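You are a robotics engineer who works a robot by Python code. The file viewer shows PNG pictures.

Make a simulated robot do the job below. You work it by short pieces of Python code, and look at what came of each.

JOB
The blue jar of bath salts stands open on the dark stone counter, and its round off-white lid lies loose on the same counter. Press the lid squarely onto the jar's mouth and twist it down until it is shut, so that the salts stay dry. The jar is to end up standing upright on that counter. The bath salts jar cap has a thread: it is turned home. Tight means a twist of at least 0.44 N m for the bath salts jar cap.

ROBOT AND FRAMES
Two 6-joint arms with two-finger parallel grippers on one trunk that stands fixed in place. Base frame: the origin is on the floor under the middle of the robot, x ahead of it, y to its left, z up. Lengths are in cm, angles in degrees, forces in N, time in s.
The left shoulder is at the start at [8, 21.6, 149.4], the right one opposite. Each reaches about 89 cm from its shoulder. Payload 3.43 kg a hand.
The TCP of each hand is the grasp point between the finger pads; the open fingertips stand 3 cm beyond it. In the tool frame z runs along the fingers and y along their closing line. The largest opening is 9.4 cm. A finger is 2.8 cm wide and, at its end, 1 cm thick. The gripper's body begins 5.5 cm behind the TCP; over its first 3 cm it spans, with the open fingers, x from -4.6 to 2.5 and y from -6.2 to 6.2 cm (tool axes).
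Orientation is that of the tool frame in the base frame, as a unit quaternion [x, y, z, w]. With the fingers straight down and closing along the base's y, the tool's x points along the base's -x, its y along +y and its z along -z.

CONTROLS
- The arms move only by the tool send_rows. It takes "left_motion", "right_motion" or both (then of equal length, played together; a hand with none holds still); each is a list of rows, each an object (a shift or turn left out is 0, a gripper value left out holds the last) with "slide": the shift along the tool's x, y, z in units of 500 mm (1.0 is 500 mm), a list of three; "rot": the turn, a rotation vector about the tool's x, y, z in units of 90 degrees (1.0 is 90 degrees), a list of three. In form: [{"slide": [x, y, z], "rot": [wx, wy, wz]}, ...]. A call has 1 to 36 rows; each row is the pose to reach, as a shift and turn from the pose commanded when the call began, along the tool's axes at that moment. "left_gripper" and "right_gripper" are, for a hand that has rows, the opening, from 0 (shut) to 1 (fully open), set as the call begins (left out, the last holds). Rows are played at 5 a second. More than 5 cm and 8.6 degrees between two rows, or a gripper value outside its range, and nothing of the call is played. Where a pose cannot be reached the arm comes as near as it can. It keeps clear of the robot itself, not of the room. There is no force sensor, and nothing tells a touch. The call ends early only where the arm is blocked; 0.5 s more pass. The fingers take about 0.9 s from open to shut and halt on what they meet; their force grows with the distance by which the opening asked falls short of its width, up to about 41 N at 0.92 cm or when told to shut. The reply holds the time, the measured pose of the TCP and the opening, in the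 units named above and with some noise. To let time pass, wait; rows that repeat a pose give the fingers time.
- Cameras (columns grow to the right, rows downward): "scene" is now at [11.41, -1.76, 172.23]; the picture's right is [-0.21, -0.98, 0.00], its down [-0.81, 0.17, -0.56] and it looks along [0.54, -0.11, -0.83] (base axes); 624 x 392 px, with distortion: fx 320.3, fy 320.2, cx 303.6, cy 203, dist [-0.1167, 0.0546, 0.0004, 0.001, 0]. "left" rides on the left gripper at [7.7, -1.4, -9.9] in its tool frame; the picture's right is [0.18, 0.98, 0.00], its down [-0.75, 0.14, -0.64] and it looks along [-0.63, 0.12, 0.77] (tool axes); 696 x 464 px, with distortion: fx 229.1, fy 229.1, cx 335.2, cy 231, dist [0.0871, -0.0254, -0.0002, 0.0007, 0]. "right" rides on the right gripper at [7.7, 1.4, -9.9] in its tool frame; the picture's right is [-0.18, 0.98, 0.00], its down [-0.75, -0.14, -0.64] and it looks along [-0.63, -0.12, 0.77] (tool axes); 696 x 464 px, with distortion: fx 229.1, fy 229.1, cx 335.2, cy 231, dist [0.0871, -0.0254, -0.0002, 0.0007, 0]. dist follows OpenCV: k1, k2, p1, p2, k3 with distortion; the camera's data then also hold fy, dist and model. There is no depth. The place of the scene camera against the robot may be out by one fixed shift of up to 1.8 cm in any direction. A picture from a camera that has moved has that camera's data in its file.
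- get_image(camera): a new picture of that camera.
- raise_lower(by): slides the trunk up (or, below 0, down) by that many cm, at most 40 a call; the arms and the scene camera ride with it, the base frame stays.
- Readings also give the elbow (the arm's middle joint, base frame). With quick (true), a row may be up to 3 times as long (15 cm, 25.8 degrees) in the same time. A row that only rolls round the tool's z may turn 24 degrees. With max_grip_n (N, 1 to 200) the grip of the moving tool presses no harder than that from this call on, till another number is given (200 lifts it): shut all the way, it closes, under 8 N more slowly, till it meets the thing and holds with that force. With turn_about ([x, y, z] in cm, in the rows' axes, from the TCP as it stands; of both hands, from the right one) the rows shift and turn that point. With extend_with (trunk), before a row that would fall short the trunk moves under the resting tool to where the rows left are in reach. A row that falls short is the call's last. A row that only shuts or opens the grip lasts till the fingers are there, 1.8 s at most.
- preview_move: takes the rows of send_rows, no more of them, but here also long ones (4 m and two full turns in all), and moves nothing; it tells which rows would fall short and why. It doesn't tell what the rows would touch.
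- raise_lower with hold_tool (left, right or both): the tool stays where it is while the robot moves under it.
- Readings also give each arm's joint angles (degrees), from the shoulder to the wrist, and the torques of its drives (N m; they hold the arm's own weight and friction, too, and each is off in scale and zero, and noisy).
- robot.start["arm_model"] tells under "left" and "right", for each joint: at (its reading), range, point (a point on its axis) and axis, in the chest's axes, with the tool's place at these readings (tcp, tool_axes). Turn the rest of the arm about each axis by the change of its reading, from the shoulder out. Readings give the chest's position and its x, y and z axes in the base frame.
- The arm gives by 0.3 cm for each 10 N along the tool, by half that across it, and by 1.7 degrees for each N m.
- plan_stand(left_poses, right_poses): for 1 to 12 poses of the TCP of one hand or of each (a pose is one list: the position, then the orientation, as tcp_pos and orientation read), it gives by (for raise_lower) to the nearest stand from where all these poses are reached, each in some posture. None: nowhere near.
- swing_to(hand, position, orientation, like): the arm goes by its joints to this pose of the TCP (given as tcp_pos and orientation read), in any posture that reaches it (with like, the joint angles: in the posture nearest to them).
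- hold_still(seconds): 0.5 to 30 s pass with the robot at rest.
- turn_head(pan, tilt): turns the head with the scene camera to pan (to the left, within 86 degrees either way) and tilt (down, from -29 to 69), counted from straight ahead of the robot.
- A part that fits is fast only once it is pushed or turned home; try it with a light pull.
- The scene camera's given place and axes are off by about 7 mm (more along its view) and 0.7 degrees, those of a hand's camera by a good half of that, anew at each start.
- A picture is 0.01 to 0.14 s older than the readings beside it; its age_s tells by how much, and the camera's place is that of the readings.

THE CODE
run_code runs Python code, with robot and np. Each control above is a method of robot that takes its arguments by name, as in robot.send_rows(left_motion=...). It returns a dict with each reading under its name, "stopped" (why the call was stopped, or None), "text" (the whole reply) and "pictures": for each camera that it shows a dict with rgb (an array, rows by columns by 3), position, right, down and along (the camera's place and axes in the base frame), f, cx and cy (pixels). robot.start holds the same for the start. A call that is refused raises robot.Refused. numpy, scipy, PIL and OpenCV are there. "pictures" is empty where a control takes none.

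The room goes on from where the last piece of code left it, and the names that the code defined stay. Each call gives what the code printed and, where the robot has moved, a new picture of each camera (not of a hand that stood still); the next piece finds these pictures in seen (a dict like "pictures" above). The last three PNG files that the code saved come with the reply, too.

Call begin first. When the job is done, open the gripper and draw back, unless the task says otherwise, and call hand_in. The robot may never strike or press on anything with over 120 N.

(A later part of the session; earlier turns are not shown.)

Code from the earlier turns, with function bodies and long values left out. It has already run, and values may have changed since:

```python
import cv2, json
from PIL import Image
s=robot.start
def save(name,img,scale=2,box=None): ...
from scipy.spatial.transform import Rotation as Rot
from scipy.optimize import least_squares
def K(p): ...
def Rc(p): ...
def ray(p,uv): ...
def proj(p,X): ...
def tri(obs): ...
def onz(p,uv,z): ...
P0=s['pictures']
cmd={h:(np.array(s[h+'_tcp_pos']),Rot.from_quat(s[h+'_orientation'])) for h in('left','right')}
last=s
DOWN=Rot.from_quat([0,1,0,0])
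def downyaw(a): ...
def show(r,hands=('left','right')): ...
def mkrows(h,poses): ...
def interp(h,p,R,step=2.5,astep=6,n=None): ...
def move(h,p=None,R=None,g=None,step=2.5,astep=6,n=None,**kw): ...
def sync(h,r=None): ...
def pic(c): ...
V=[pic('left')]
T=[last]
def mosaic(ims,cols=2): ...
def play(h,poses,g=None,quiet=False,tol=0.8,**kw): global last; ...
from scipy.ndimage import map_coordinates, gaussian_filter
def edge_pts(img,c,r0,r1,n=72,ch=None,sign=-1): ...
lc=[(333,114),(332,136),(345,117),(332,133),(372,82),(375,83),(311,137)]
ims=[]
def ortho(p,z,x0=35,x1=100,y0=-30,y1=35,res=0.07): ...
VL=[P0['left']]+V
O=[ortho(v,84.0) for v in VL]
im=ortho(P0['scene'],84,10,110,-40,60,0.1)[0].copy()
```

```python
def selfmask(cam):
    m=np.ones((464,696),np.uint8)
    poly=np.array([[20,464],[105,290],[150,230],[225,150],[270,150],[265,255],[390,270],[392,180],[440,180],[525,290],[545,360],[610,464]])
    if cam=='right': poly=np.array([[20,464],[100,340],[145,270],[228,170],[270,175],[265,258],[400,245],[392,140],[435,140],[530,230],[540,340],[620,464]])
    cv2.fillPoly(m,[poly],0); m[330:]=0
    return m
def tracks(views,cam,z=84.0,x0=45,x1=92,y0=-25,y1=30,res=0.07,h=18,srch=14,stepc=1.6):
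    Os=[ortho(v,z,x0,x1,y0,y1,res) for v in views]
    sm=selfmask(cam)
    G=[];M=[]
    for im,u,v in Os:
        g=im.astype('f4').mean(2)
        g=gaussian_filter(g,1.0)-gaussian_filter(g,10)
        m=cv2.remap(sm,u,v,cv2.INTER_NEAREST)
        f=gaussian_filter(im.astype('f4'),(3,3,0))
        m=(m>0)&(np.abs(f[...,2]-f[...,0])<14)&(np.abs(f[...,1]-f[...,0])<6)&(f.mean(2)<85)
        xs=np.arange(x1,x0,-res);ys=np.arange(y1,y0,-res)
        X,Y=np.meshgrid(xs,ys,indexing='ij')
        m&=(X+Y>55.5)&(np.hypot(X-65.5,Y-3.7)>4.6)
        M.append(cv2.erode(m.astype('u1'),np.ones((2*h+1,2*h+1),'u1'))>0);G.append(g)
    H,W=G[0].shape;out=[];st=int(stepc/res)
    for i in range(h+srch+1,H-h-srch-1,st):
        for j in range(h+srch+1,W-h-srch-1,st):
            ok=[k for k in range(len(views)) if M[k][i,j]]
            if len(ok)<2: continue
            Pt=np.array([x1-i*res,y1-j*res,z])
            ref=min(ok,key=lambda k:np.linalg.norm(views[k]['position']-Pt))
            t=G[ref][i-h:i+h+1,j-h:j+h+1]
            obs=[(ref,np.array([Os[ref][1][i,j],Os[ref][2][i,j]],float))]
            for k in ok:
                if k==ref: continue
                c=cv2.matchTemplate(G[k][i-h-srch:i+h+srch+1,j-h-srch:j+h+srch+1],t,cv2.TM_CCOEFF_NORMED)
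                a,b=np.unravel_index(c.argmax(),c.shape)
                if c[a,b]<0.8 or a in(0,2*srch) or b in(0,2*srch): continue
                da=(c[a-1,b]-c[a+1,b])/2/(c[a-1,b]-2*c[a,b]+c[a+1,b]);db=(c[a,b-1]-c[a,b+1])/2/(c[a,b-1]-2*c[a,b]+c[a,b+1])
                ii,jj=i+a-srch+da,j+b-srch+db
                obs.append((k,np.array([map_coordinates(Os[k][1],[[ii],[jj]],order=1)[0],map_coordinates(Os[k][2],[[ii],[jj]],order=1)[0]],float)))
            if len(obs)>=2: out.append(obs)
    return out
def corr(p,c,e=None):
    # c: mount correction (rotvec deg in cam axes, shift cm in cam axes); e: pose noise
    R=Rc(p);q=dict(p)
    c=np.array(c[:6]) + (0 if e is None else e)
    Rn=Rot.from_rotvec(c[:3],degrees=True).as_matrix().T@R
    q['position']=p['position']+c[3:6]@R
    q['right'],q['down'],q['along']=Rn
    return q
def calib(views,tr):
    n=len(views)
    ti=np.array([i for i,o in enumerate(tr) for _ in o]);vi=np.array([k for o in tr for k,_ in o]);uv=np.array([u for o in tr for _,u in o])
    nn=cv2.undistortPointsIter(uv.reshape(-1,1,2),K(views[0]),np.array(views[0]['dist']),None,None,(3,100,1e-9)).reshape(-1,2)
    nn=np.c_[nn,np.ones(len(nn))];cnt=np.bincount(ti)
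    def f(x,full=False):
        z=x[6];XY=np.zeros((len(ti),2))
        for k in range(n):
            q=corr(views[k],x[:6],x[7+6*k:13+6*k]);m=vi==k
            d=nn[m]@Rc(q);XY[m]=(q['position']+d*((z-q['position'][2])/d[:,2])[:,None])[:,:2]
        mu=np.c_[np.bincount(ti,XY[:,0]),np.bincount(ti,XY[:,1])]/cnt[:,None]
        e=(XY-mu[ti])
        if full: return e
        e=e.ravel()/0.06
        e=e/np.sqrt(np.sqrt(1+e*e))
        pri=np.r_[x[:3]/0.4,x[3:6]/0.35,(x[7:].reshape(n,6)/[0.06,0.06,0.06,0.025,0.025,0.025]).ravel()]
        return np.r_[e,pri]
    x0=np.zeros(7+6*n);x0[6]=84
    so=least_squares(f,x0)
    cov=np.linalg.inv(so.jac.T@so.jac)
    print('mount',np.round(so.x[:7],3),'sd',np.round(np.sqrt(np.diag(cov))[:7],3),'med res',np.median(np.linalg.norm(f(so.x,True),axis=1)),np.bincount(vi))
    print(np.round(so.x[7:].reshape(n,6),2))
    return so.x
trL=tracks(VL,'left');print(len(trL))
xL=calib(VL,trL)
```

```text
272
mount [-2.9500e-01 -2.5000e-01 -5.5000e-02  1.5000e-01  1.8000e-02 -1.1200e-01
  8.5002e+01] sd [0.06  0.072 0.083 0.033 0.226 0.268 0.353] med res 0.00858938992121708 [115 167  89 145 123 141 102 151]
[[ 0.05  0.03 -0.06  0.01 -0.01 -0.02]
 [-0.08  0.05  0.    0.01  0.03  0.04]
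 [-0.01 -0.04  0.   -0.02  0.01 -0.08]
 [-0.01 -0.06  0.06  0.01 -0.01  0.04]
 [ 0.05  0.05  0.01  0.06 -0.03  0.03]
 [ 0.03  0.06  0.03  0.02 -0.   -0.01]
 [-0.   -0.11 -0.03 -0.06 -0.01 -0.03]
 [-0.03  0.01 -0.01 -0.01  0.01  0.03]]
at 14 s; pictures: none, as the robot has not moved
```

```python
VLc=[corr(v,xL[:6],xL[7+6*k:13+6*k]) for k,v in enumerate(VL)]
def circ(c,r,n=120):
    a=np.linspace(0,2*np.pi,n,endpoint=False);return np.c_[c[0]+r*np.cos(a),c[1]+r*np.sin(a),np.full(n,c[2])]
def fitcirc(obs,x0):
    def f(x):
        out=[]
        for p,pts in obs:
            Q=onz(p,pts,x[2]);out.append(np.hypot(Q[:,0]-x[0],Q[:,1]-x[1])-x[3])
        return np.concatenate(out)
    so=least_squares(f,x0,loss='cauchy',f_scale=0.04)
    return so.x,np.median(np.abs(so.fun))
def refine_edge(p,c,r,ch,sign=-1,w=4,n=90,mask=None):
    U=proj(p,circ(c,r,n));U2=proj(p,circ(c,r+0.05,n))
    t=np.roll(U,-1,0)-np.roll(U,1,0);N=np.c_[t[:,1],-t[:,0]];N/=np.linalg.norm(N,axis=1,keepdims=True)
    N*=np.sign((N*(U2-U)).sum(1))[:,None]
    g=gaussian_filter(ch,0.5);rr=np.arange(-w,w+.01,0.1);out=[]
    for u,nv in zip(U,N):
        if not(w<u[0]<g.shape[1]-w-1 and w<u[1]<g.shape[0]-w-1): continue
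        if mask is not None and not mask[int(u[1]),int(u[0])]: continue
        v=map_coordinates(g,[u[1]+rr*nv[1],u[0]+rr*nv[0]],order=1);d=sign*np.gradient(gaussian_filter(v,5));k=d.argmax()
        if 0<k<len(rr)-1: out.append(u+rr[k]*nv)
    return np.array(out)
x=np.array([65.5,3.7,86,3.7])
for w in(6,3,2):
    obs=[(p,refine_edge(p,x[:3],x[3],p['rgb'].astype(float).mean(2),w=w)) for p in VLc]
    x,e=fitcirc(obs,x);print(x,e)
LID=x.copy()
def overlay(p,cs,box=None,scale=5,bright=1.6):
    im=np.clip(p['rgb']*bright,0,255).astype('u1')
    if box is None:
        U=np.vstack([proj(p,circ(c[:3],c[3])) for c in cs]);m=(U.min(0)+U.max(0))/2;hw=max((U.max(0)-U.min(0)).max()/2*1.2,30)
        box=(m[0]-hw,m[1]-hw,m[0]+hw,m[1]+hw);scale=scale*100/(2*hw)
    A=np.array([[scale,0,-box[0]*scale],[0,scale,-box[1]*scale]],float)
    im=cv2.warpAffine(im,A,(int(round((box[2]-box[0])*scale)),int(round((box[3]-box[1])*scale))),flags=cv2.INTER_CUBIC)
    for c in cs:
        for u in proj(p,circ(c[:3],c[3],60)):
            cv2.circle(im,tuple(int(round(t)) for t in(u-box[:2])*scale),1,(255,255,0),-1)
    return im
# jar rim, first guess from hand-picked points
pts=np.array([[68,370],[90,290],[200,232],[120,500],[260,680],[420,780],[600,820],[700,795]])/5+[10,20]
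for z in(94,95,96): 
    Q=onz(VLc[3],pts,z);so=least_squares(lambda x:np.hypot(Q[:,0]-x[0],Q[:,1]-x[1])-x[2],[73,-8,3]);print(z,so.x,np.abs(so.fun).max())
print(tri([(VLc[5],(294,236)),(VLc[6],(293,233)),(VLc[3],onz and (10+410/5,20+520/5))]))
Image.fromarray(mosaic([overlay(p,[LID],scale=4) for p in VLc],4)).save('a.png')
```

```text
[65.74017334  3.65431591 86.39312413  3.53766745] 0.02109378790927141
[65.75240863  3.65140767 86.41104692  3.52545097] 0.015873496907993445
[65.75470865  3.65074261 86.41933837  3.52127071] 0.014528786054860188
94 [75.36577495 -9.32712916  3.56276072] 0.1495752851525607
95 [74.48458651 -8.79129263  3.33875614] 0.14017090597817994
96 [73.60339809 -8.25545611  3.11475154] 0.13076653131703875
(array([74.96643231, -9.4558372 , 93.73988794]), [array([-0. ,  0.3]), array([-2.3,  0.9]), array([6.8, 2.7])])
at 14 s; pictures: a.png
```

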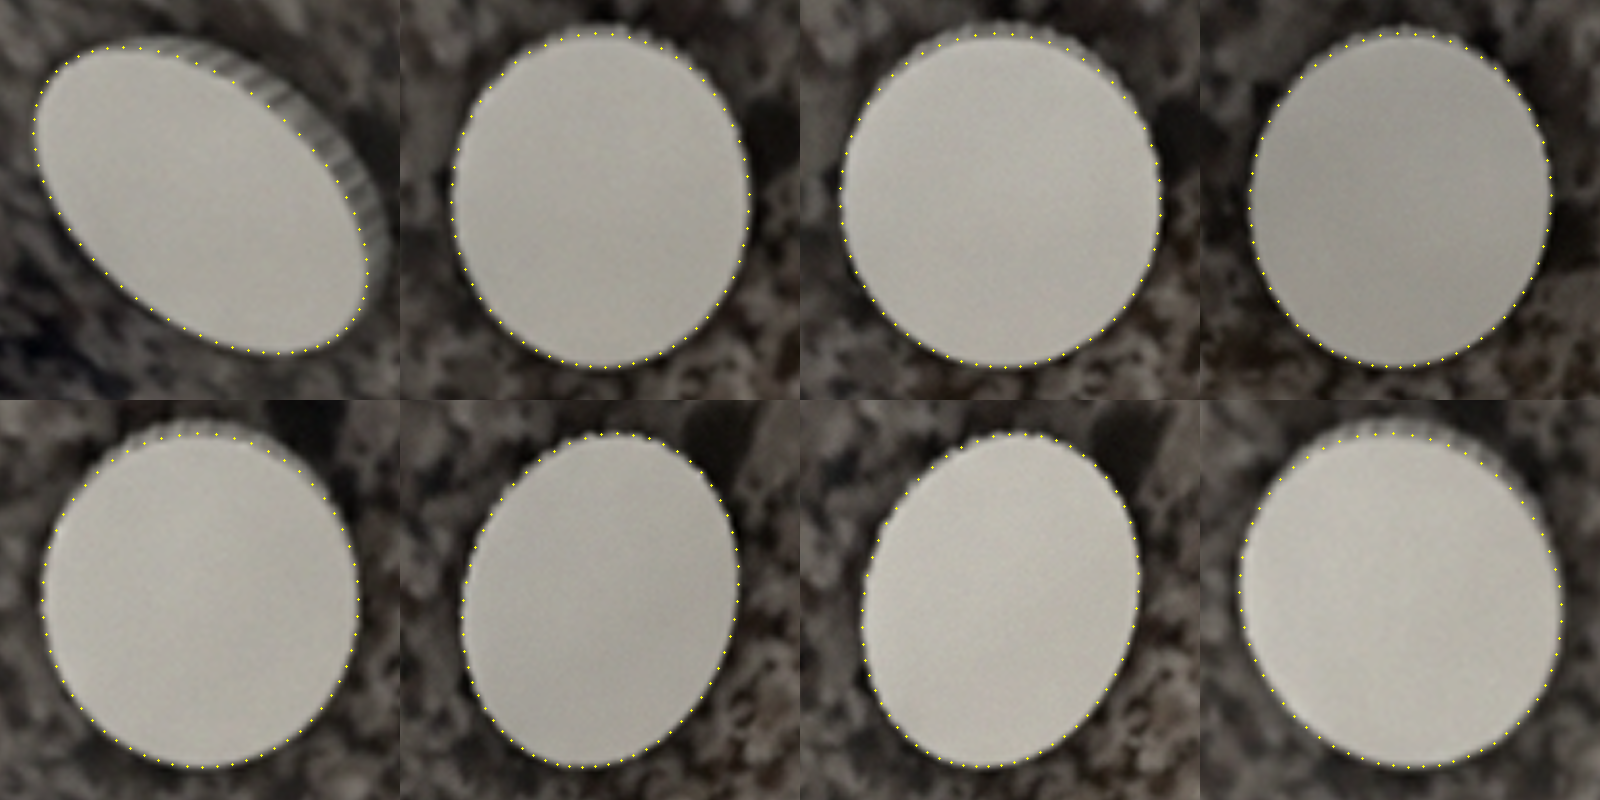

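```python
def blue(p):
    f=p['rgb'].astype(float);return f[...,2]-f[...,0]
def farside(p,c,pts,lim=0.1):
    Q=onz(p,pts,c[2]);d=Q[:,:2]-c[:2];d/=np.linalg.norm(d,axis=1,keepdims=True)
    v=c[:2]-p['position'][:2];v/=np.linalg.norm(v)
    return pts[d@v>lim]
smL=selfmask('left')
x=np.array([73.9,-8.45,95.6,3.2])
for w in(7,4,2.5,2):
    obs=[(p,farside(p,x,refine_edge(p,x[:3],x[3],blue(p),w=w,mask=smL),-0.1)) for p in [VLc[i] for i in(0,1,2,3,5,6)]]
    obs=[o for o in obs if len(o[1])>3]
    x,e=fitcirc(obs,x);print(x,e,[len(o[1]) for o in obs])
JAR=x.copy()
cs=[JAR,[JAR[0],JAR[1],85.3,3.7],[JAR[0],JAR[1],92,3.7]]
Image.fromarray(mosaic([overlay(VLc[i],cs,scale=6) for i in(0,1,2,3,5,6)],3)).save('a.png')
```

```text
[73.77232414 -8.40362461 95.77382378  3.17466478] 0.02166316375410382 [20, 15, 18, 48, 37, 36]
[73.77164488 -8.40475449 95.77674405  3.17251445] 0.01945777048833608 [21, 15, 18, 48, 36, 36]
[73.76565678 -8.39938968 95.78545224  3.17030611] 0.02138283658318807 [22, 15, 18, 48, 36, 36]
[73.76564235 -8.39956379 95.78514464  3.17103398] 0.02058089792143747 [22, 15, 18, 48, 36, 36]
at 14 s; pictures: a.png
```

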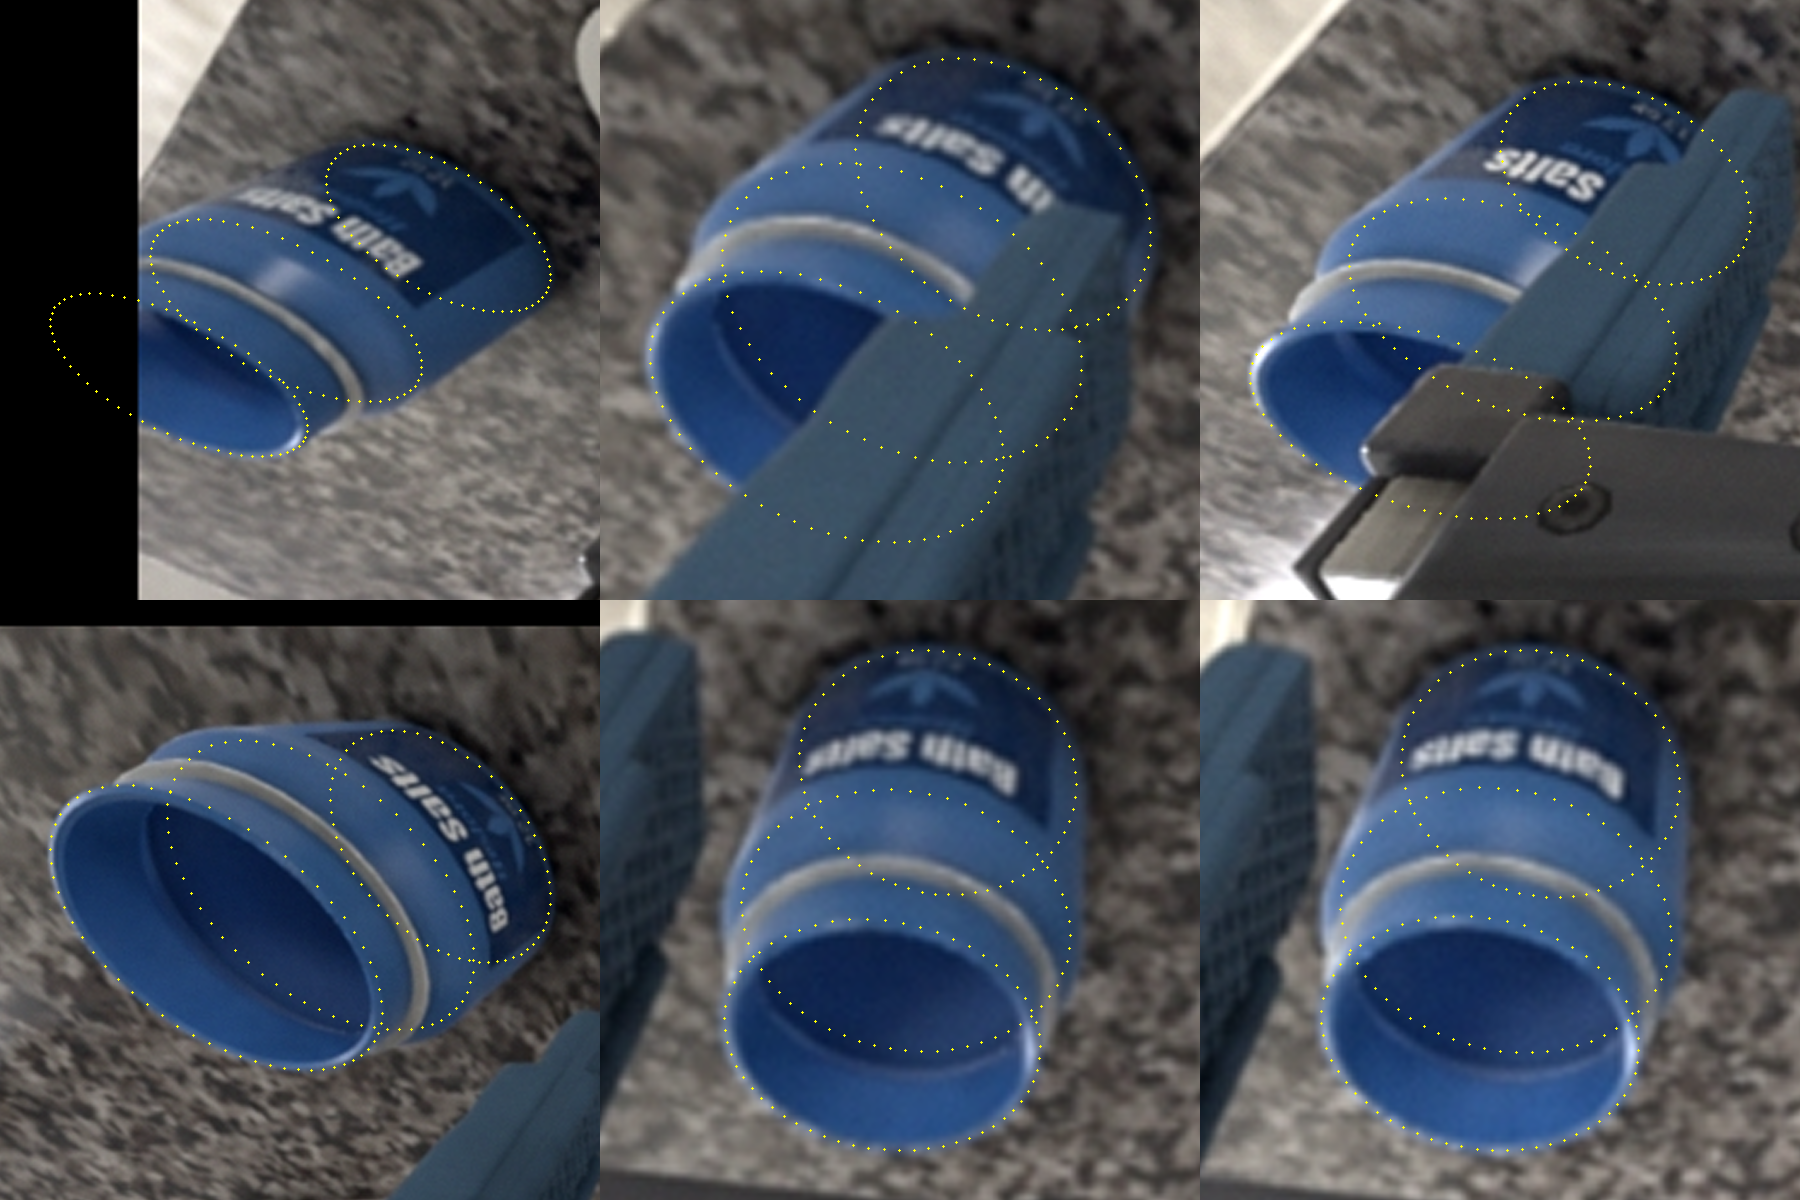

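```python
def tilt(yaw,pitch,roll):
    return Rot.from_euler('z',yaw,degrees=True)*Rot.from_euler('y',-pitch,degrees=True)*Rot.from_euler('x',roll,degrees=True)*DOWN
move('left',[62,5,103],DOWN)
for p,o in [([62,4,100],(0,30,0)),([61,5,100],(0,10,28)),([61,3,100],(0,10,-28)),([62,3,100],(50,25,0))]:
    r=move('left',p,tilt(*o))
    r=robot.hold_still(seconds=0.5)
    VL.append(pic('left'))
move('left',[63,5,103],DOWN)
Image.fromarray(mosaic([v['rgb'] for v in VL[-4:]])).save('a.png')
trL=tracks(VL,'left',z=85.0);print(len(trL))
xL=calib(VL,trL)
```

```text
t 16.6 stopped None
  left [ 61.88   5.   102.85] dp [-0.12  0.   -0.15] drot [-0.11  0.23 -0.  ] w 9.4 q [-17.1, 36.5, 0.0, 62.1, 0.1, -98.8, 17.1] tq [-0.21, 16.59, -0.64, 4.41, 0.01, 0.29, 0.24]
t 17.9 stopped None
  left [ 62.02   3.9  100.03] dp [ 0.02 -0.1   0.03] drot [-0.25  0.34  0.05] w 9.4 q [-21.8, 18.9, 0.0, 80.8, -10.9, -72.0, 22.6] tq [-0.13, 13.19, -0.08, 4.58, -0.25, 0.76, 0.33]
t 20.3 stopped None
  left [ 61.03   5.11 100.01] dp [0.03 0.11 0.01] drot [-0.24  0.29  0.04] w 9.4 q [-27.6, 36.8, 0.0, 51.6, -28.9, -93.3, 29.7] tq [0.32, 16.06, -0.56, 3.98, -0.63, 0.14, 0.26]
t 23.1 stopped None
  left [ 60.96   3.04 100.03] dp [-0.04  0.04  0.03] drot [-0.11 -0.22 -0.18] w 9.4 q [-10.0, 24.9, 0.0, 71.4, 26.3, -82.2, 7.0] tq [0.36, 14.71, -0.12, 4.05, 0.51, 0.55, 0.32]
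t 26.3 stopped None
  left [ 61.96   2.87 100.06] dp [-0.04 -0.13  0.06] drot [ 0.21  0.25 -0.  ] w 9.4 q [-27.6, 32.9, 0.0, 59.8, -24.5, -87.5, 77.5] tq [0.24, 15.31, -0.23, 4.27, -0.39, 0.29, 0.19]
t 29.1 stopped None
  left [ 63.08   5.03 103.06] dp [0.08 0.03 0.06] drot [-0.34 -0.    0.11] w 9.4 q [-16.6, 38.4, 0.0, 59.0, 0.3, -97.2, 16.8] tq [0.03, 16.55, -0.28, 4.23, 0.11, 0.22, 0.27]
320
mount [-3.0600e-01 -2.9100e-01  2.3000e-02  1.3100e-01  9.7000e-02 -1.5700e-01
  8.5054e+01] sd [0.036 0.053 0.049 0.024 0.035 0.036 0.043] med res 0.00935287110478821 [123 159  78 152 118 139 103 142 156 186 133 152]
[[ 0.04  0.04 -0.07  0.02 -0.01 -0.03]
 [-0.05  0.05 -0.    0.    0.02  0.03]
 [ 0.02 -0.05  0.02 -0.03  0.   -0.08]
 [ 0.03 -0.07  0.04 -0.   -0.02  0.02]
 [ 0.08  0.05  0.01  0.07 -0.03  0.03]
 [ 0.05  0.05  0.03  0.02 -0.01 -0.01]
 [ 0.02 -0.12 -0.03 -0.06 -0.01 -0.04]
 [-0.02  0.02 -0.    0.    0.01  0.03]
 [-0.12  0.04  0.03  0.02  0.02 -0.03]
 [-0.07  0.   -0.06 -0.04  0.01 -0.04]
 [ 0.01 -0.01  0.01 -0.    0.01  0.06]
 [ 0.01 -0.01  0.01 -0.    0.02  0.05]]
at 29 s; pictures: scene, left, a.png
```

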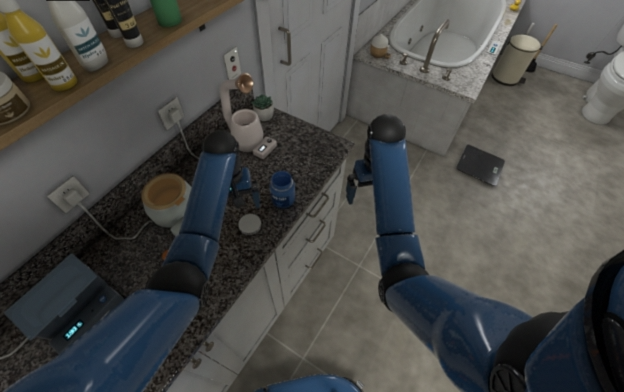

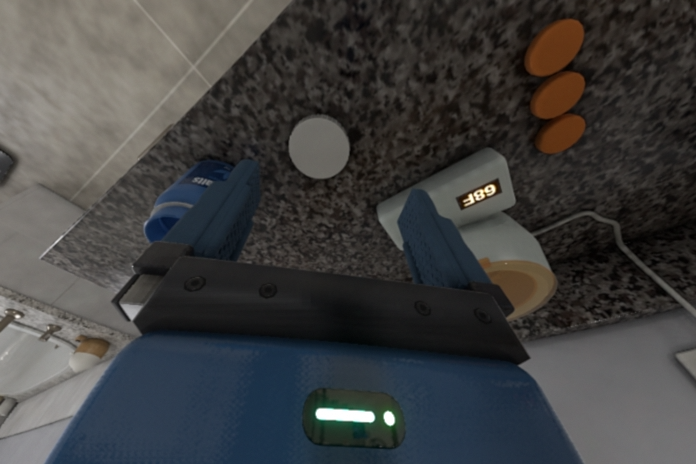

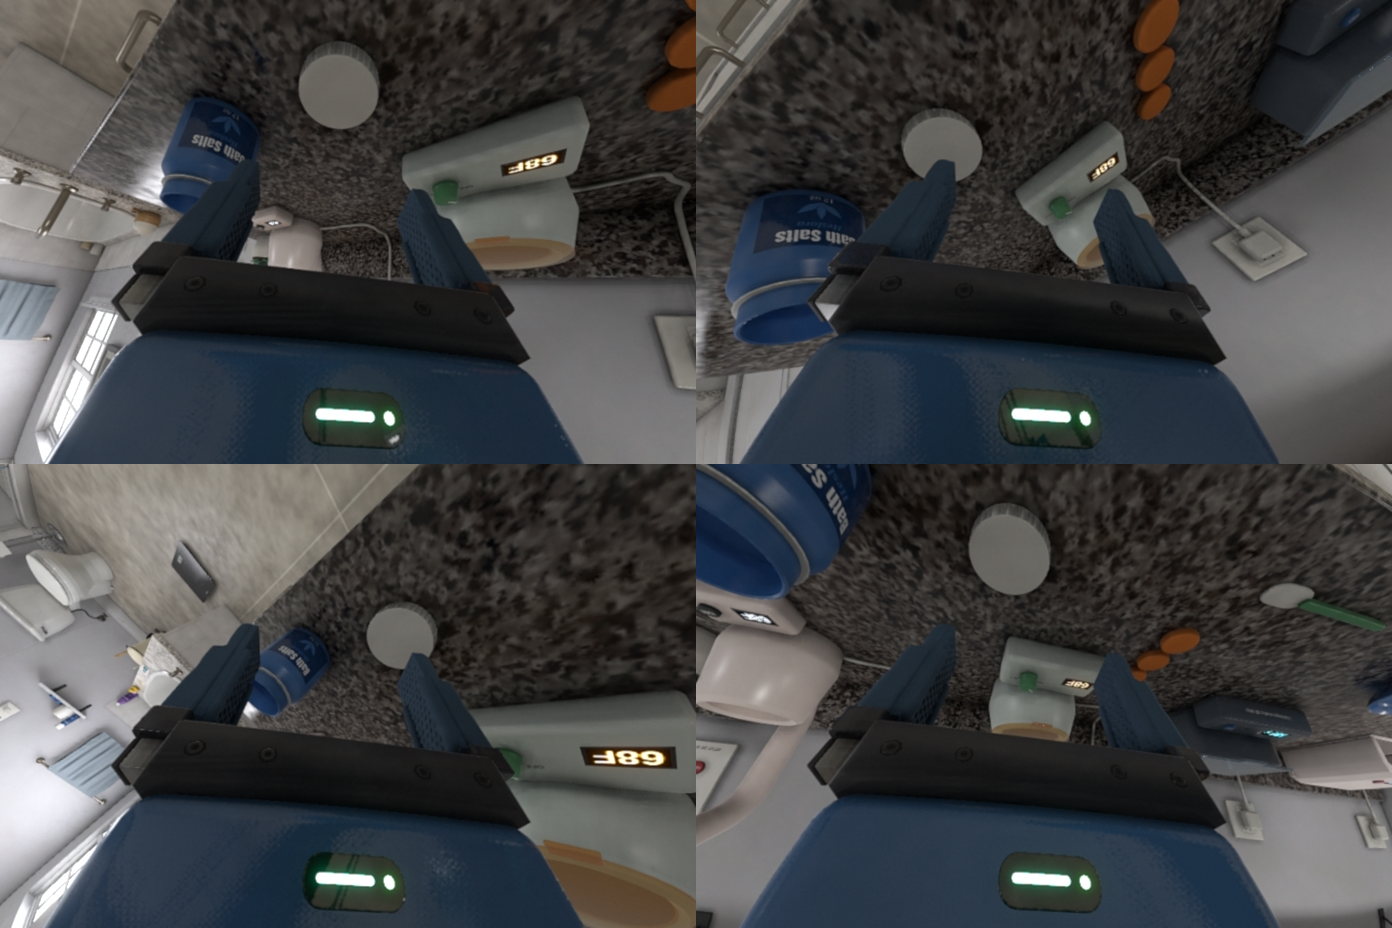

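```python
ZC=xL[6]
VLc=[corr(v,xL[:6],xL[7+6*k:13+6*k]) for k,v in enumerate(VL)]
x=LID.copy()
for w in(3,2):
    obs=[(p,refine_edge(p,x[:3],x[3],p['rgb'].astype(float).mean(2),w=w,mask=smL)) for p in VLc]
    x,e=fitcirc(obs,x)
LID=x;print('lid',x,e)
x=JAR.copy()
for w in(3,2):
    obs=[(p,farside(p,x,refine_edge(p,x[:3],x[3],blue(p),w=w,mask=smL),-0.1)) for p in [VLc[i] for i in(0,1,2,3,5,6,9,10,11)]]
    obs=[o for o in obs if len(o[1])>3]
    x,e=fitcirc(obs,x)
JAR=x;print('jar',x,e)
cs=[JAR,[JAR[0],JAR[1],85.6,4.0],[JAR[0],JAR[1],92.5,4.0],[JAR[0],JAR[1],94.3,3.45]]
Image.fromarray(mosaic([overlay(VLc[i],cs,scale=7) for i in(8,9)]+[overlay(VLc[i],[LID,[LID[0],LID[1],ZC,LID[3]]],scale=7) for i in(8,11)],2)).save('a.png')
AM=s['arm_model']
def fk(h,q,chest):
    m=AM[h];R=Rot.identity();t=np.zeros(3);pts=[]
    for i in range(7):
        p=np.array(m['point'][i]);pts.append(R.apply(p)+t)
        a=np.array(m['axis'][i])
        if np.linalg.norm(a)<0.5: continue
        Ri=Rot.from_rotvec(a/np.linalg.norm(a)*(q[i]-m['at'][i]),degrees=True)
        t=t+R.apply(p-Ri.apply(p));R=R*Ri
    return R.apply(m['tcp'])+t+chest,R*Rot.from_matrix(np.array(m['tool_axes']).T),np.array(pts)+chest
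def ik(h,p,R,cz,n=25):
    rg=np.array(AM[h]['range']);idx=[0,1,3,4,5,6];sol=[];rs=np.random.RandomState(0)
    def f(x):
        q=np.zeros(7);q[idx]=x;a,b,_=fk(h,q,np.array([0,0,cz]));return np.r_[a-p,(b*R.inv()).as_rotvec()*30]
    for _ in range(n):
        so=least_squares(f,rs.uniform(rg[idx,0],rg[idx,1]),bounds=(rg[idx,0],rg[idx,1]),max_nfev=60)
        if so.cost<1e-3 and not any(np.abs(so.x-t[idx]).max()<3 for t in sol):
            q=np.zeros(7);q[idx]=so.x;sol.append(q)
    return sol
def side(yaw,pitch=0):
    z=np.array([np.cos(np.radians(yaw))*np.cos(np.radians(pitch)),np.sin(np.radians(yaw))*np.cos(np.radians(pitch)),-np.sin(np.radians(pitch))])
    y=np.cross(z,[0,0,1]);y/=np.linalg.norm(y);x=np.cross(y,z)
    return Rot.from_matrix(np.array([x,y,z]).T)
print(side(45).as_matrix())
for yaw in(35,45):
  for p in([JAR[0],JAR[1],90.3],[67,-1,90.3],[JAR[0]-14*np.cos(np.radians(yaw)),JAR[1]-14*np.sin(np.radians(yaw)),90.3]):
    for q in ik('right',np.array(p),side(yaw),131.5,10): print(yaw,np.round(p,1),np.round(q),np.round(fk('right',q,np.array([0,0,131.5]))[2][3]))
for p in([67,-1,97.8],[67,-1,103],[65.7,3.6,88.3]):
    for q in ik('left',np.array(p),DOWN,131.5,8): print(p,np.round(q),np.round(fk('left',q,np.array([0,0,131.5]))[2][3]))
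```

```text
lid [65.77841819  3.62695187 86.48943113  3.51619828] 0.013396813153909726
jar [73.82599717 -8.48849237 95.81280956  3.16186407] 0.024447996764274116
[[ 1.38777878e-17  7.07106781e-01  7.07106781e-01]
 [ 0.00000000e+00 -7.07106781e-01  7.07106781e-01]
 [ 1.00000000e+00  0.00000000e+00  1.38777878e-17]]
35 [73.8 -8.5 90.3] [ -2.  25.   0.  53. 107. -35.  70.] [ 27. -21. 100.]
35 [73.8 -8.5 90.3] [  -2.   25.    0.   53.  -73.   35. -110.] [ 27. -21. 100.]
35 [67.  -1.  90.3] [-12.  13.   0.  71. 103. -24.  76.] [ 20. -19.  97.]
35 [67.  -1.  90.3] [ -12.   13.    0.   71.  -77.   24. -104.] [ 20. -19.  97.]
35 [ 62.4 -16.5  90.3] [ 10.   5.   0.  82.  93. -45.  86.] [ 15. -23.  96.]
35 [ 62.4 -16.5  90.3] [ 10.   5.   0.  82. -87.  45. -94.] [ 15. -23.  96.]
45 [73.8 -8.5 90.3] [  2.  31.   0.  44. 104. -49.  69.] [ 30. -22. 102.]
45 [73.8 -8.5 90.3] [   2.   31.    0.   44.  -76.   49. -111.] [ 30. -22. 102.]
45 [67.  -1.  90.3] [ -8.  17.   0.  66.  99. -38.  79.] [ 22. -20.  98.]
45 [67.  -1.  90.3] [  -8.   17.    0.   66.  -81.   38. -101.] [ 22. -20.  98.]
45 [ 63.9 -18.4  90.3] [ 15.  13.   0.  72.  93. -60.  84.] [ 19. -25.  97.]
45 [ 63.9 -18.4  90.3] [ 15.  13.   0.  72. -87.  60. -96.] [ 19. -25.  97.]
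[67, -1, 97.8] [ -21.   54.    0.   51.    0. -105.   21.] [ 37.  10. 113.]
[67, -1, 103] [ -21.   57.    0.   55.    0. -112.   21.] [ 38.  10. 115.]
[65.7, 3.6, 88.3] [-17.  46.   0.  51.   0. -97.  17.] [ 35.  13. 109.]
at 29 s; pictures: a.png
```

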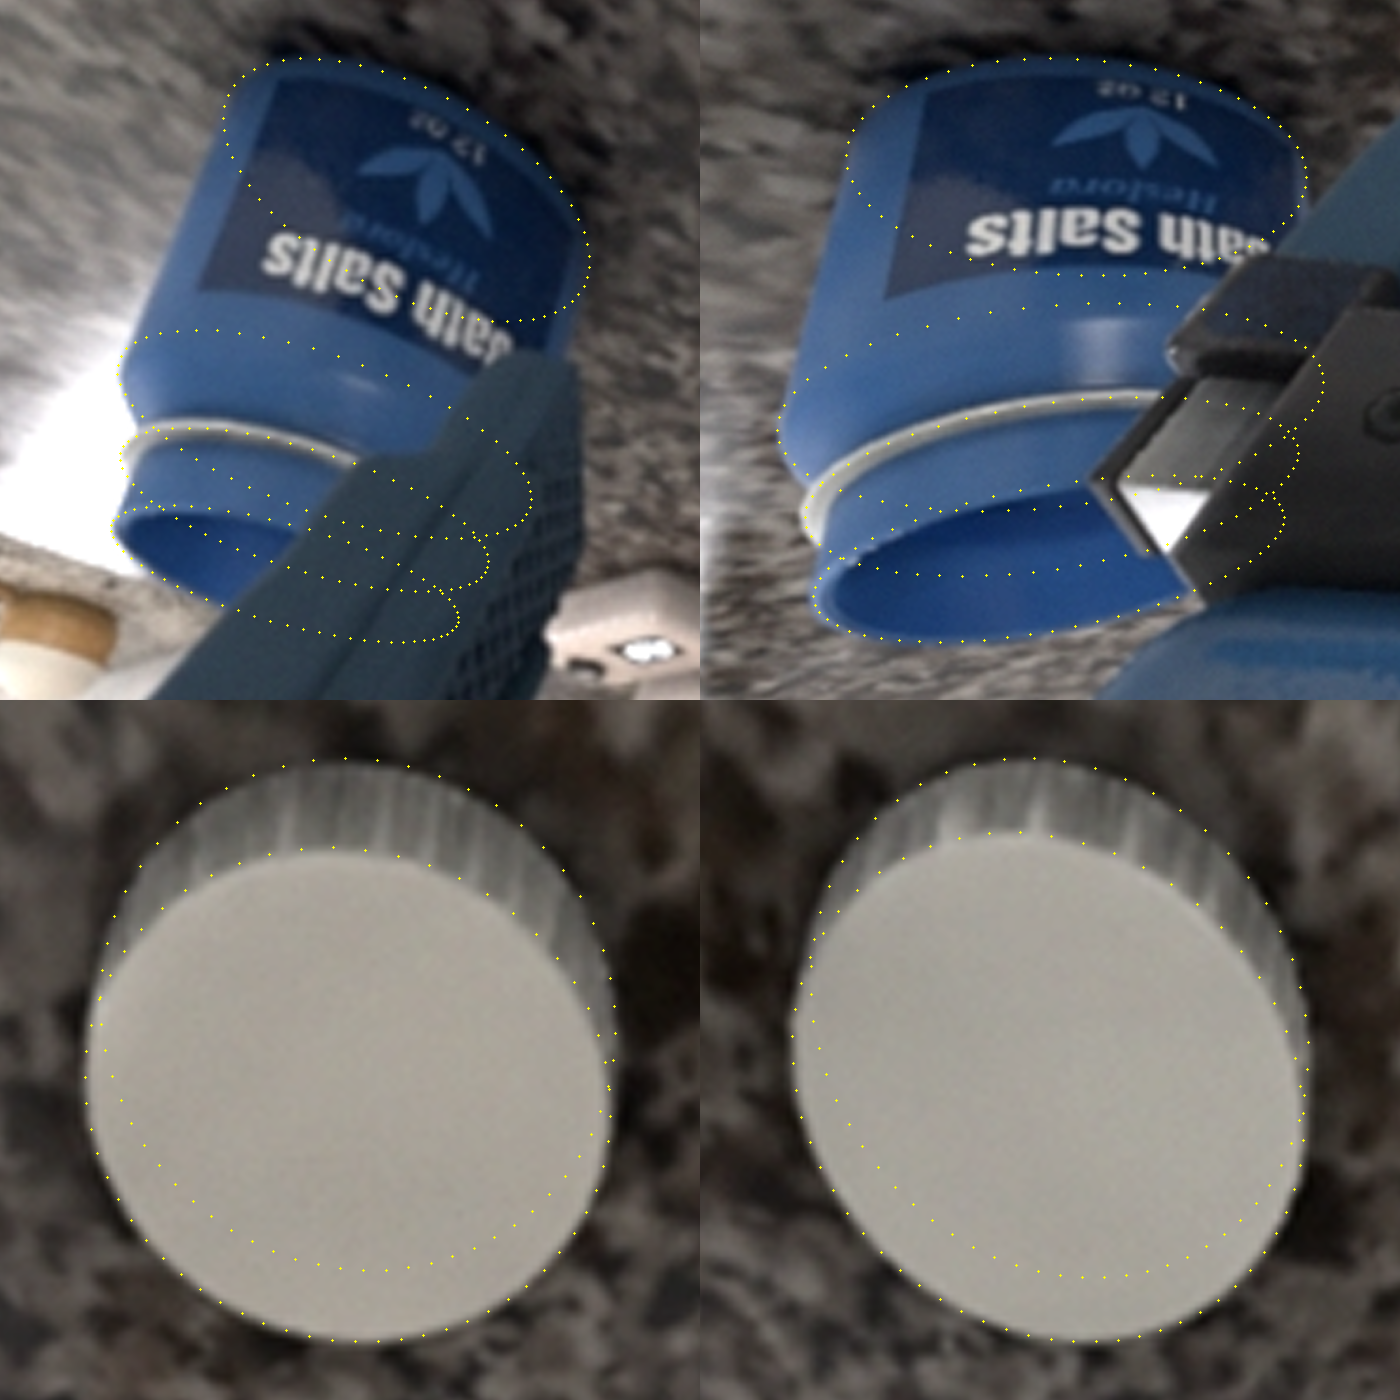

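```python
r=robot.raise_lower(by=-8,hold_tool='left');last=r;print(r['text']);sync('left');sync('right')
move('left',[LID[0],LID[1],98],DOWN)
r=robot.raise_lower(by=-10,hold_tool='left');last=r;print(r['text']);sync('left');sync('right')
```

```text
time: 30.9
left_tcp_pos: [63.05, 5.01, 103.1]
left_orientation: [-0.003, 1.0, -0.002, 0.001]
left_gripper_width: 9.4
left_joint angles: [-16.6, 40.3, 0.0, 69.8, 0.3, -109.9, 17.0]
left_joint torques: [0.01, 16.83, -0.04, 3.92, -0.04, 0.25, 0.34]
left_elbow: [33.3, 13.8, 116.06]
right_tcp_pos: [56.55, -29.61, 98.78]
right_orientation: [0.0, 1.0, -0.001, 0.0]
right_gripper_width: 9.39
right_joint angles: [9.5, 24.9, 0.0, 88.8, 0.0, -113.6, -9.5]
right_joint torques: [0.12, 20.89, -1.87, 6.69, -0.24, 0.3, 0.33]
right_elbow: [26.16, -24.6, 110.07]
trunk travel left (down, up): [-74.5, 9.5]
chest position: [0.1, -0.06, 141.39]
chest axes: [[1.0, 0.0, -0.0003], [0.0, 1.0, 0.0001], [0.0003, -0.0001, 1.0]]
head pan, tilt: [-11.9, 56.1]
t 31.9 stopped None
  left [65.78  3.47 97.87] dp [ 0.   -0.16 -0.13] drot [-0.23  0.46 -0.23] w 9.4 q [-17.2, 46.1, 0.0, 49.6, 0.3, -96.1, 17.0] tq [0.13, 17.36, -0.21, 4.64, 0.03, 0.11, 0.38]
time: 34.0
left_tcp_pos: [65.87, 3.51, 97.94]
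left_orientation: [0.002, 1.0, 0.003, -0.003]
left_gripper_width: 9.4
left_joint angles: [-17.4, 48.9, 0.0, 62.1, -0.2, -111.4, 17.1]
left_joint torques: [0.36, 17.58, 0.1, 3.75, -0.04, 0.26, 0.29]
left_elbow: [36.53, 12.66, 110.57]
right_tcp_pos: [56.36, -29.72, 88.83]
right_orientation: [0.0, 1.0, -0.001, 0.0]
right_gripper_width: 9.39
right_joint angles: [9.5, 24.8, 0.0, 88.5, 0.0, -113.3, -9.5]
right_joint torques: [0.2, 20.94, -1.9, 7.46, -0.22, 0.24, 0.32]
right_elbow: [26.35, -24.48, 100.32]
trunk travel left (down, up): [-64.5, 19.5]
chest position: [0.04, 0.01, 131.64]
chest axes: [[1.0, 0.0, -0.0002], [0.0, 1.0, 0.0], [0.0002, 0.0, 1.0]]
head pan, tilt: [-11.9, 56.1]
at 34 s; pictures: scene, right, left
```

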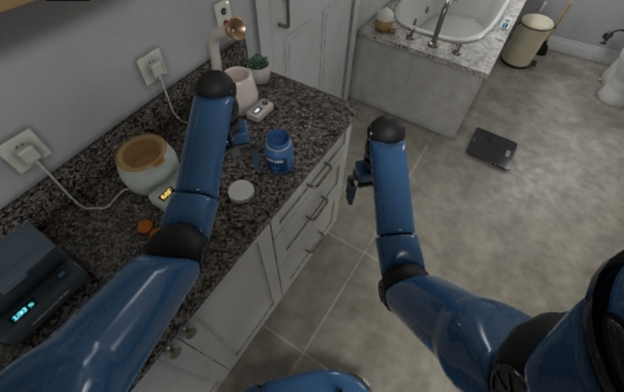

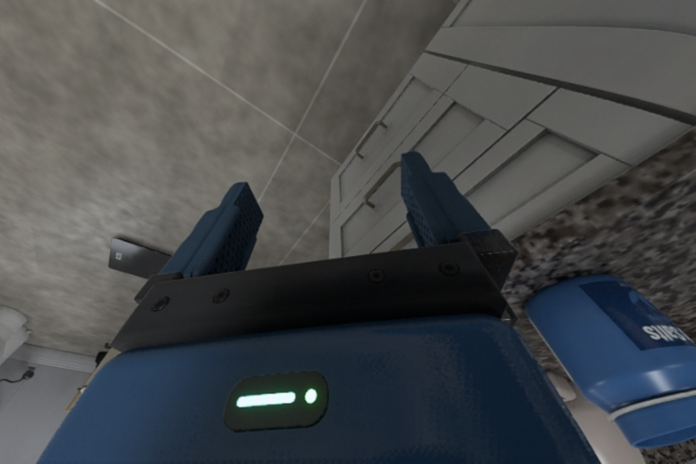

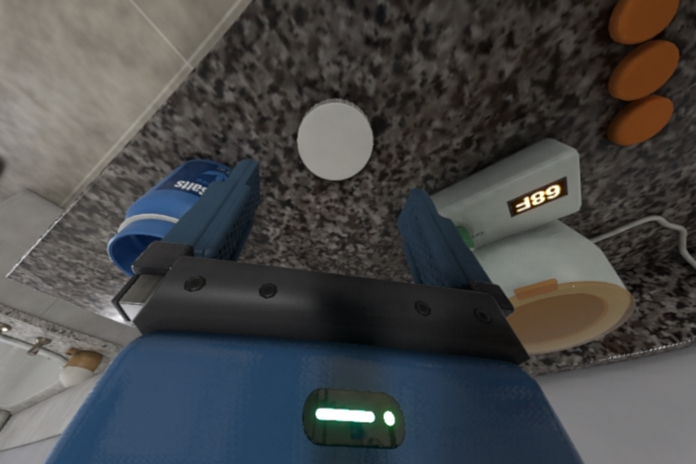

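```python
ch=np.array(last['chest position']);q0=np.array(last['right_joint angles'])
pT=np.array([58,-27,94.]);sols=ik('right',pT,side(45),ch[2],12)
for q in sols: print(np.round(q))
qT=[q for q in sols if q[4]>0][0]
for t in np.linspace(0,1,11):
    p,R,pts=fk('right',q0+(qT-q0)*t,ch)
    ext=np.array([p+R.apply(v) for v in([0,6,3],[0,-6,3],[9.5,1.4,-9.9],[-4.6,6.2,-5.5],[-4.6,-6.2,-5.5])])
    print(np.round(p,1),'max x+y',np.round((ext[:,0]+ext[:,1]).max(),1),'elbow',np.round(pts[3]))
```

```text
[ 29.   8.   0.  84.  89. -74.  93.]
[ 29.   8.   0.  84. -91.  74. -87.]
[ 56.5 -29.7  89. ] max x+y 37.7 elbow [ 26. -25. 100.]
[ 56.8 -28.4  87.6] max x+y 38.1 elbow [ 25. -25. 100.]
[ 57.  -27.   86.7] max x+y 38.4 elbow [ 24. -25.  99.]
[ 57.2 -25.7  86.3] max x+y 40.6 elbow [ 23. -26.  99.]
[ 57.4 -24.6  86.4] max x+y 42.2 elbow [ 22. -26.  98.]
[ 57.6 -23.8  87. ] max x+y 43.0 elbow [ 21. -26.  98.]
[ 57.9 -23.3  88. ] max x+y 43.0 elbow [ 20. -26.  98.]
[ 58.1 -23.4  89.3] max x+y 42.2 elbow [ 19. -26.  97.]
[ 58.2 -24.   90.8] max x+y 40.5 elbow [ 18. -26.  97.]
[ 58.2 -25.2  92.4] max x+y 38.2 elbow [ 17. -26.  97.]
[ 58. -27.  94.] max x+y 35.3 elbow [ 16. -26.  96.]
at 34 s; pictures: none, as the robot has not moved
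```

```python
poses=[]
for t in np.linspace(0,1,31)[1:]:
    p,R,_=fk('right',q0+(qT-q0)*t,ch);poses.append((p+np.array([0,0,3*np.sin(np.pi*t)]),R))
r=play('right',poses);print(r['text'])
```

```text
t 40.3 stopped None
  right [ 58.18 -26.99  94.15] dp [ 0.14 -0.    0.15] drot [ 0.11 -0.04 -0.03] w 9.39 q [29.1, 8.4, 0.0, 84.2, 89.5, -74.2, 92.6] tq [0.52, 15.97, -1.85, 7.41, 1.08, 0.22, 0.25]
time: 40.3
left_tcp_pos: [65.86, 3.5, 97.89]
left_orientation: [0.002, 1.0, 0.003, -0.003]
left_gripper_width: 9.4
left_joint angles: [-17.4, 48.9, 0.0, 62.1, -0.2, -111.4, 17.1]
left_joint torques: [0.31, 18.01, -0.15, 4.3, -0.05, 0.11, 0.3]
left_elbow: [36.53, 12.66, 110.57]
right_tcp_pos: [58.18, -26.99, 94.15]
right_orientation: [0.653, 0.27, 0.654, -0.271]
right_gripper_width: 9.39
right_joint angles: [29.1, 8.4, 0.0, 84.2, 89.5, -74.2, 92.6]
right_joint torques: [0.52, 15.97, -1.85, 7.41, 1.08, 0.22, 0.25]
right_elbow: [15.8, -25.88, 96.26]
right joints allow a turn about the tool's z of: [80.0, -260.0]
trunk travel left (down, up): [-64.5, 19.5]
chest position: [0.03, -0.01, 131.63]
chest axes: [[1.0, 0.0, -0.0002], [0.0, 1.0, 0.0001], [0.0002, -0.0001, 1.0]]
head pan, tilt: [-11.9, 56.1]
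at 40 s; pictures: scene, right
```

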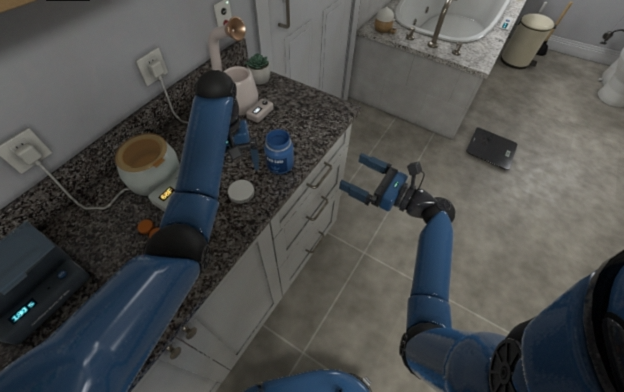

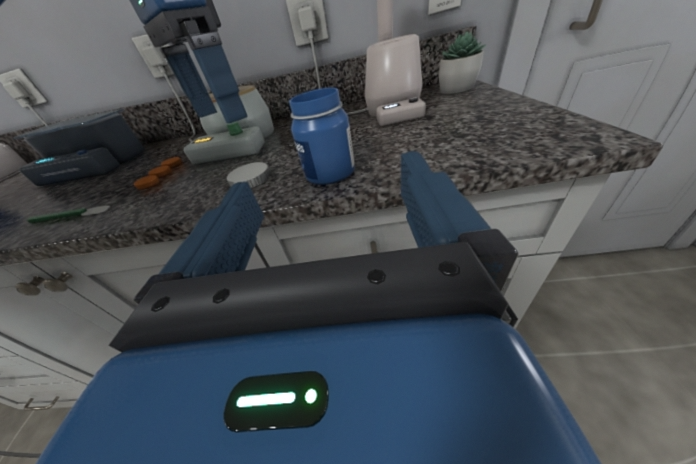

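```python
def meas(h,n=6):
    global last
    rs=[robot.get_image(camera=h) for _ in range(n)]
    if h+'_tcp_pos' not in rs[0]:
        rs=[robot.hold_still(seconds=0.5) for _ in range(3)]
    last=rs[-1]
    p=np.mean([r[h+'_tcp_pos'] for r in rs],0);R=Rot.from_quat([r[h+'_orientation'] for r in rs]).mean()
    return p,R,np.mean([r[h+'_joint torques'] for r in rs],0),np.mean([r[h+'_gripper_width'] for r in rs])
def servo(h,p,R,it=1,**kw):
    p=np.array(p,float)
    move(h,p,R,quiet=True,**kw)
    for i in range(it+1):
        pm,Rm,tq,w=meas(h)
        e=(Rm*R.inv()).as_rotvec(degrees=True)
        print(' servo',h,'dp',np.round(pm-p,2),'drot',np.round(e,2),'tq',np.round(tq,2),'w',round(w,2))
        if i==it or(np.abs(pm-p).max()<0.04 and np.abs(e).max()<0.2): break
        cmd[h]=(pm,Rm);move(h,p,R,quiet=True,n=2)
print(robot.get_image(camera='left').keys())
servo('left',[LID[0],LID[1],89.8],DOWN,step=1.5)
pl=pic('left');pr=pic('right')
Image.fromarray(overlay(corr(pl,xL),[LID],box=(200,80,480,280),scale=4)).save('a.png')
save('b.png',pr['rgb'],5,(170,70,380,220))
```

```text
dict_keys(['stopped', 'text', 'taken', 'pictures'])
 servo left dp [ 0.01  0.1  -0.11] drot [-0.23  0.   -0.23] tq [ 2.800e-01  1.774e+01 -5.000e-02  4.240e+00  1.000e-02  1.400e-01
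  3.200e-01] w 9.4
 servo left dp [-0.08 -0.22  0.16] drot [ 0.11 -0.    0.11] tq [-3.000e-02  1.799e+01 -2.000e-02  4.070e+00 -1.000e-02  1.500e-01
  3.100e-01] w 9.4
at 46 s; pictures: scene, right, left, a.png, b.png
```

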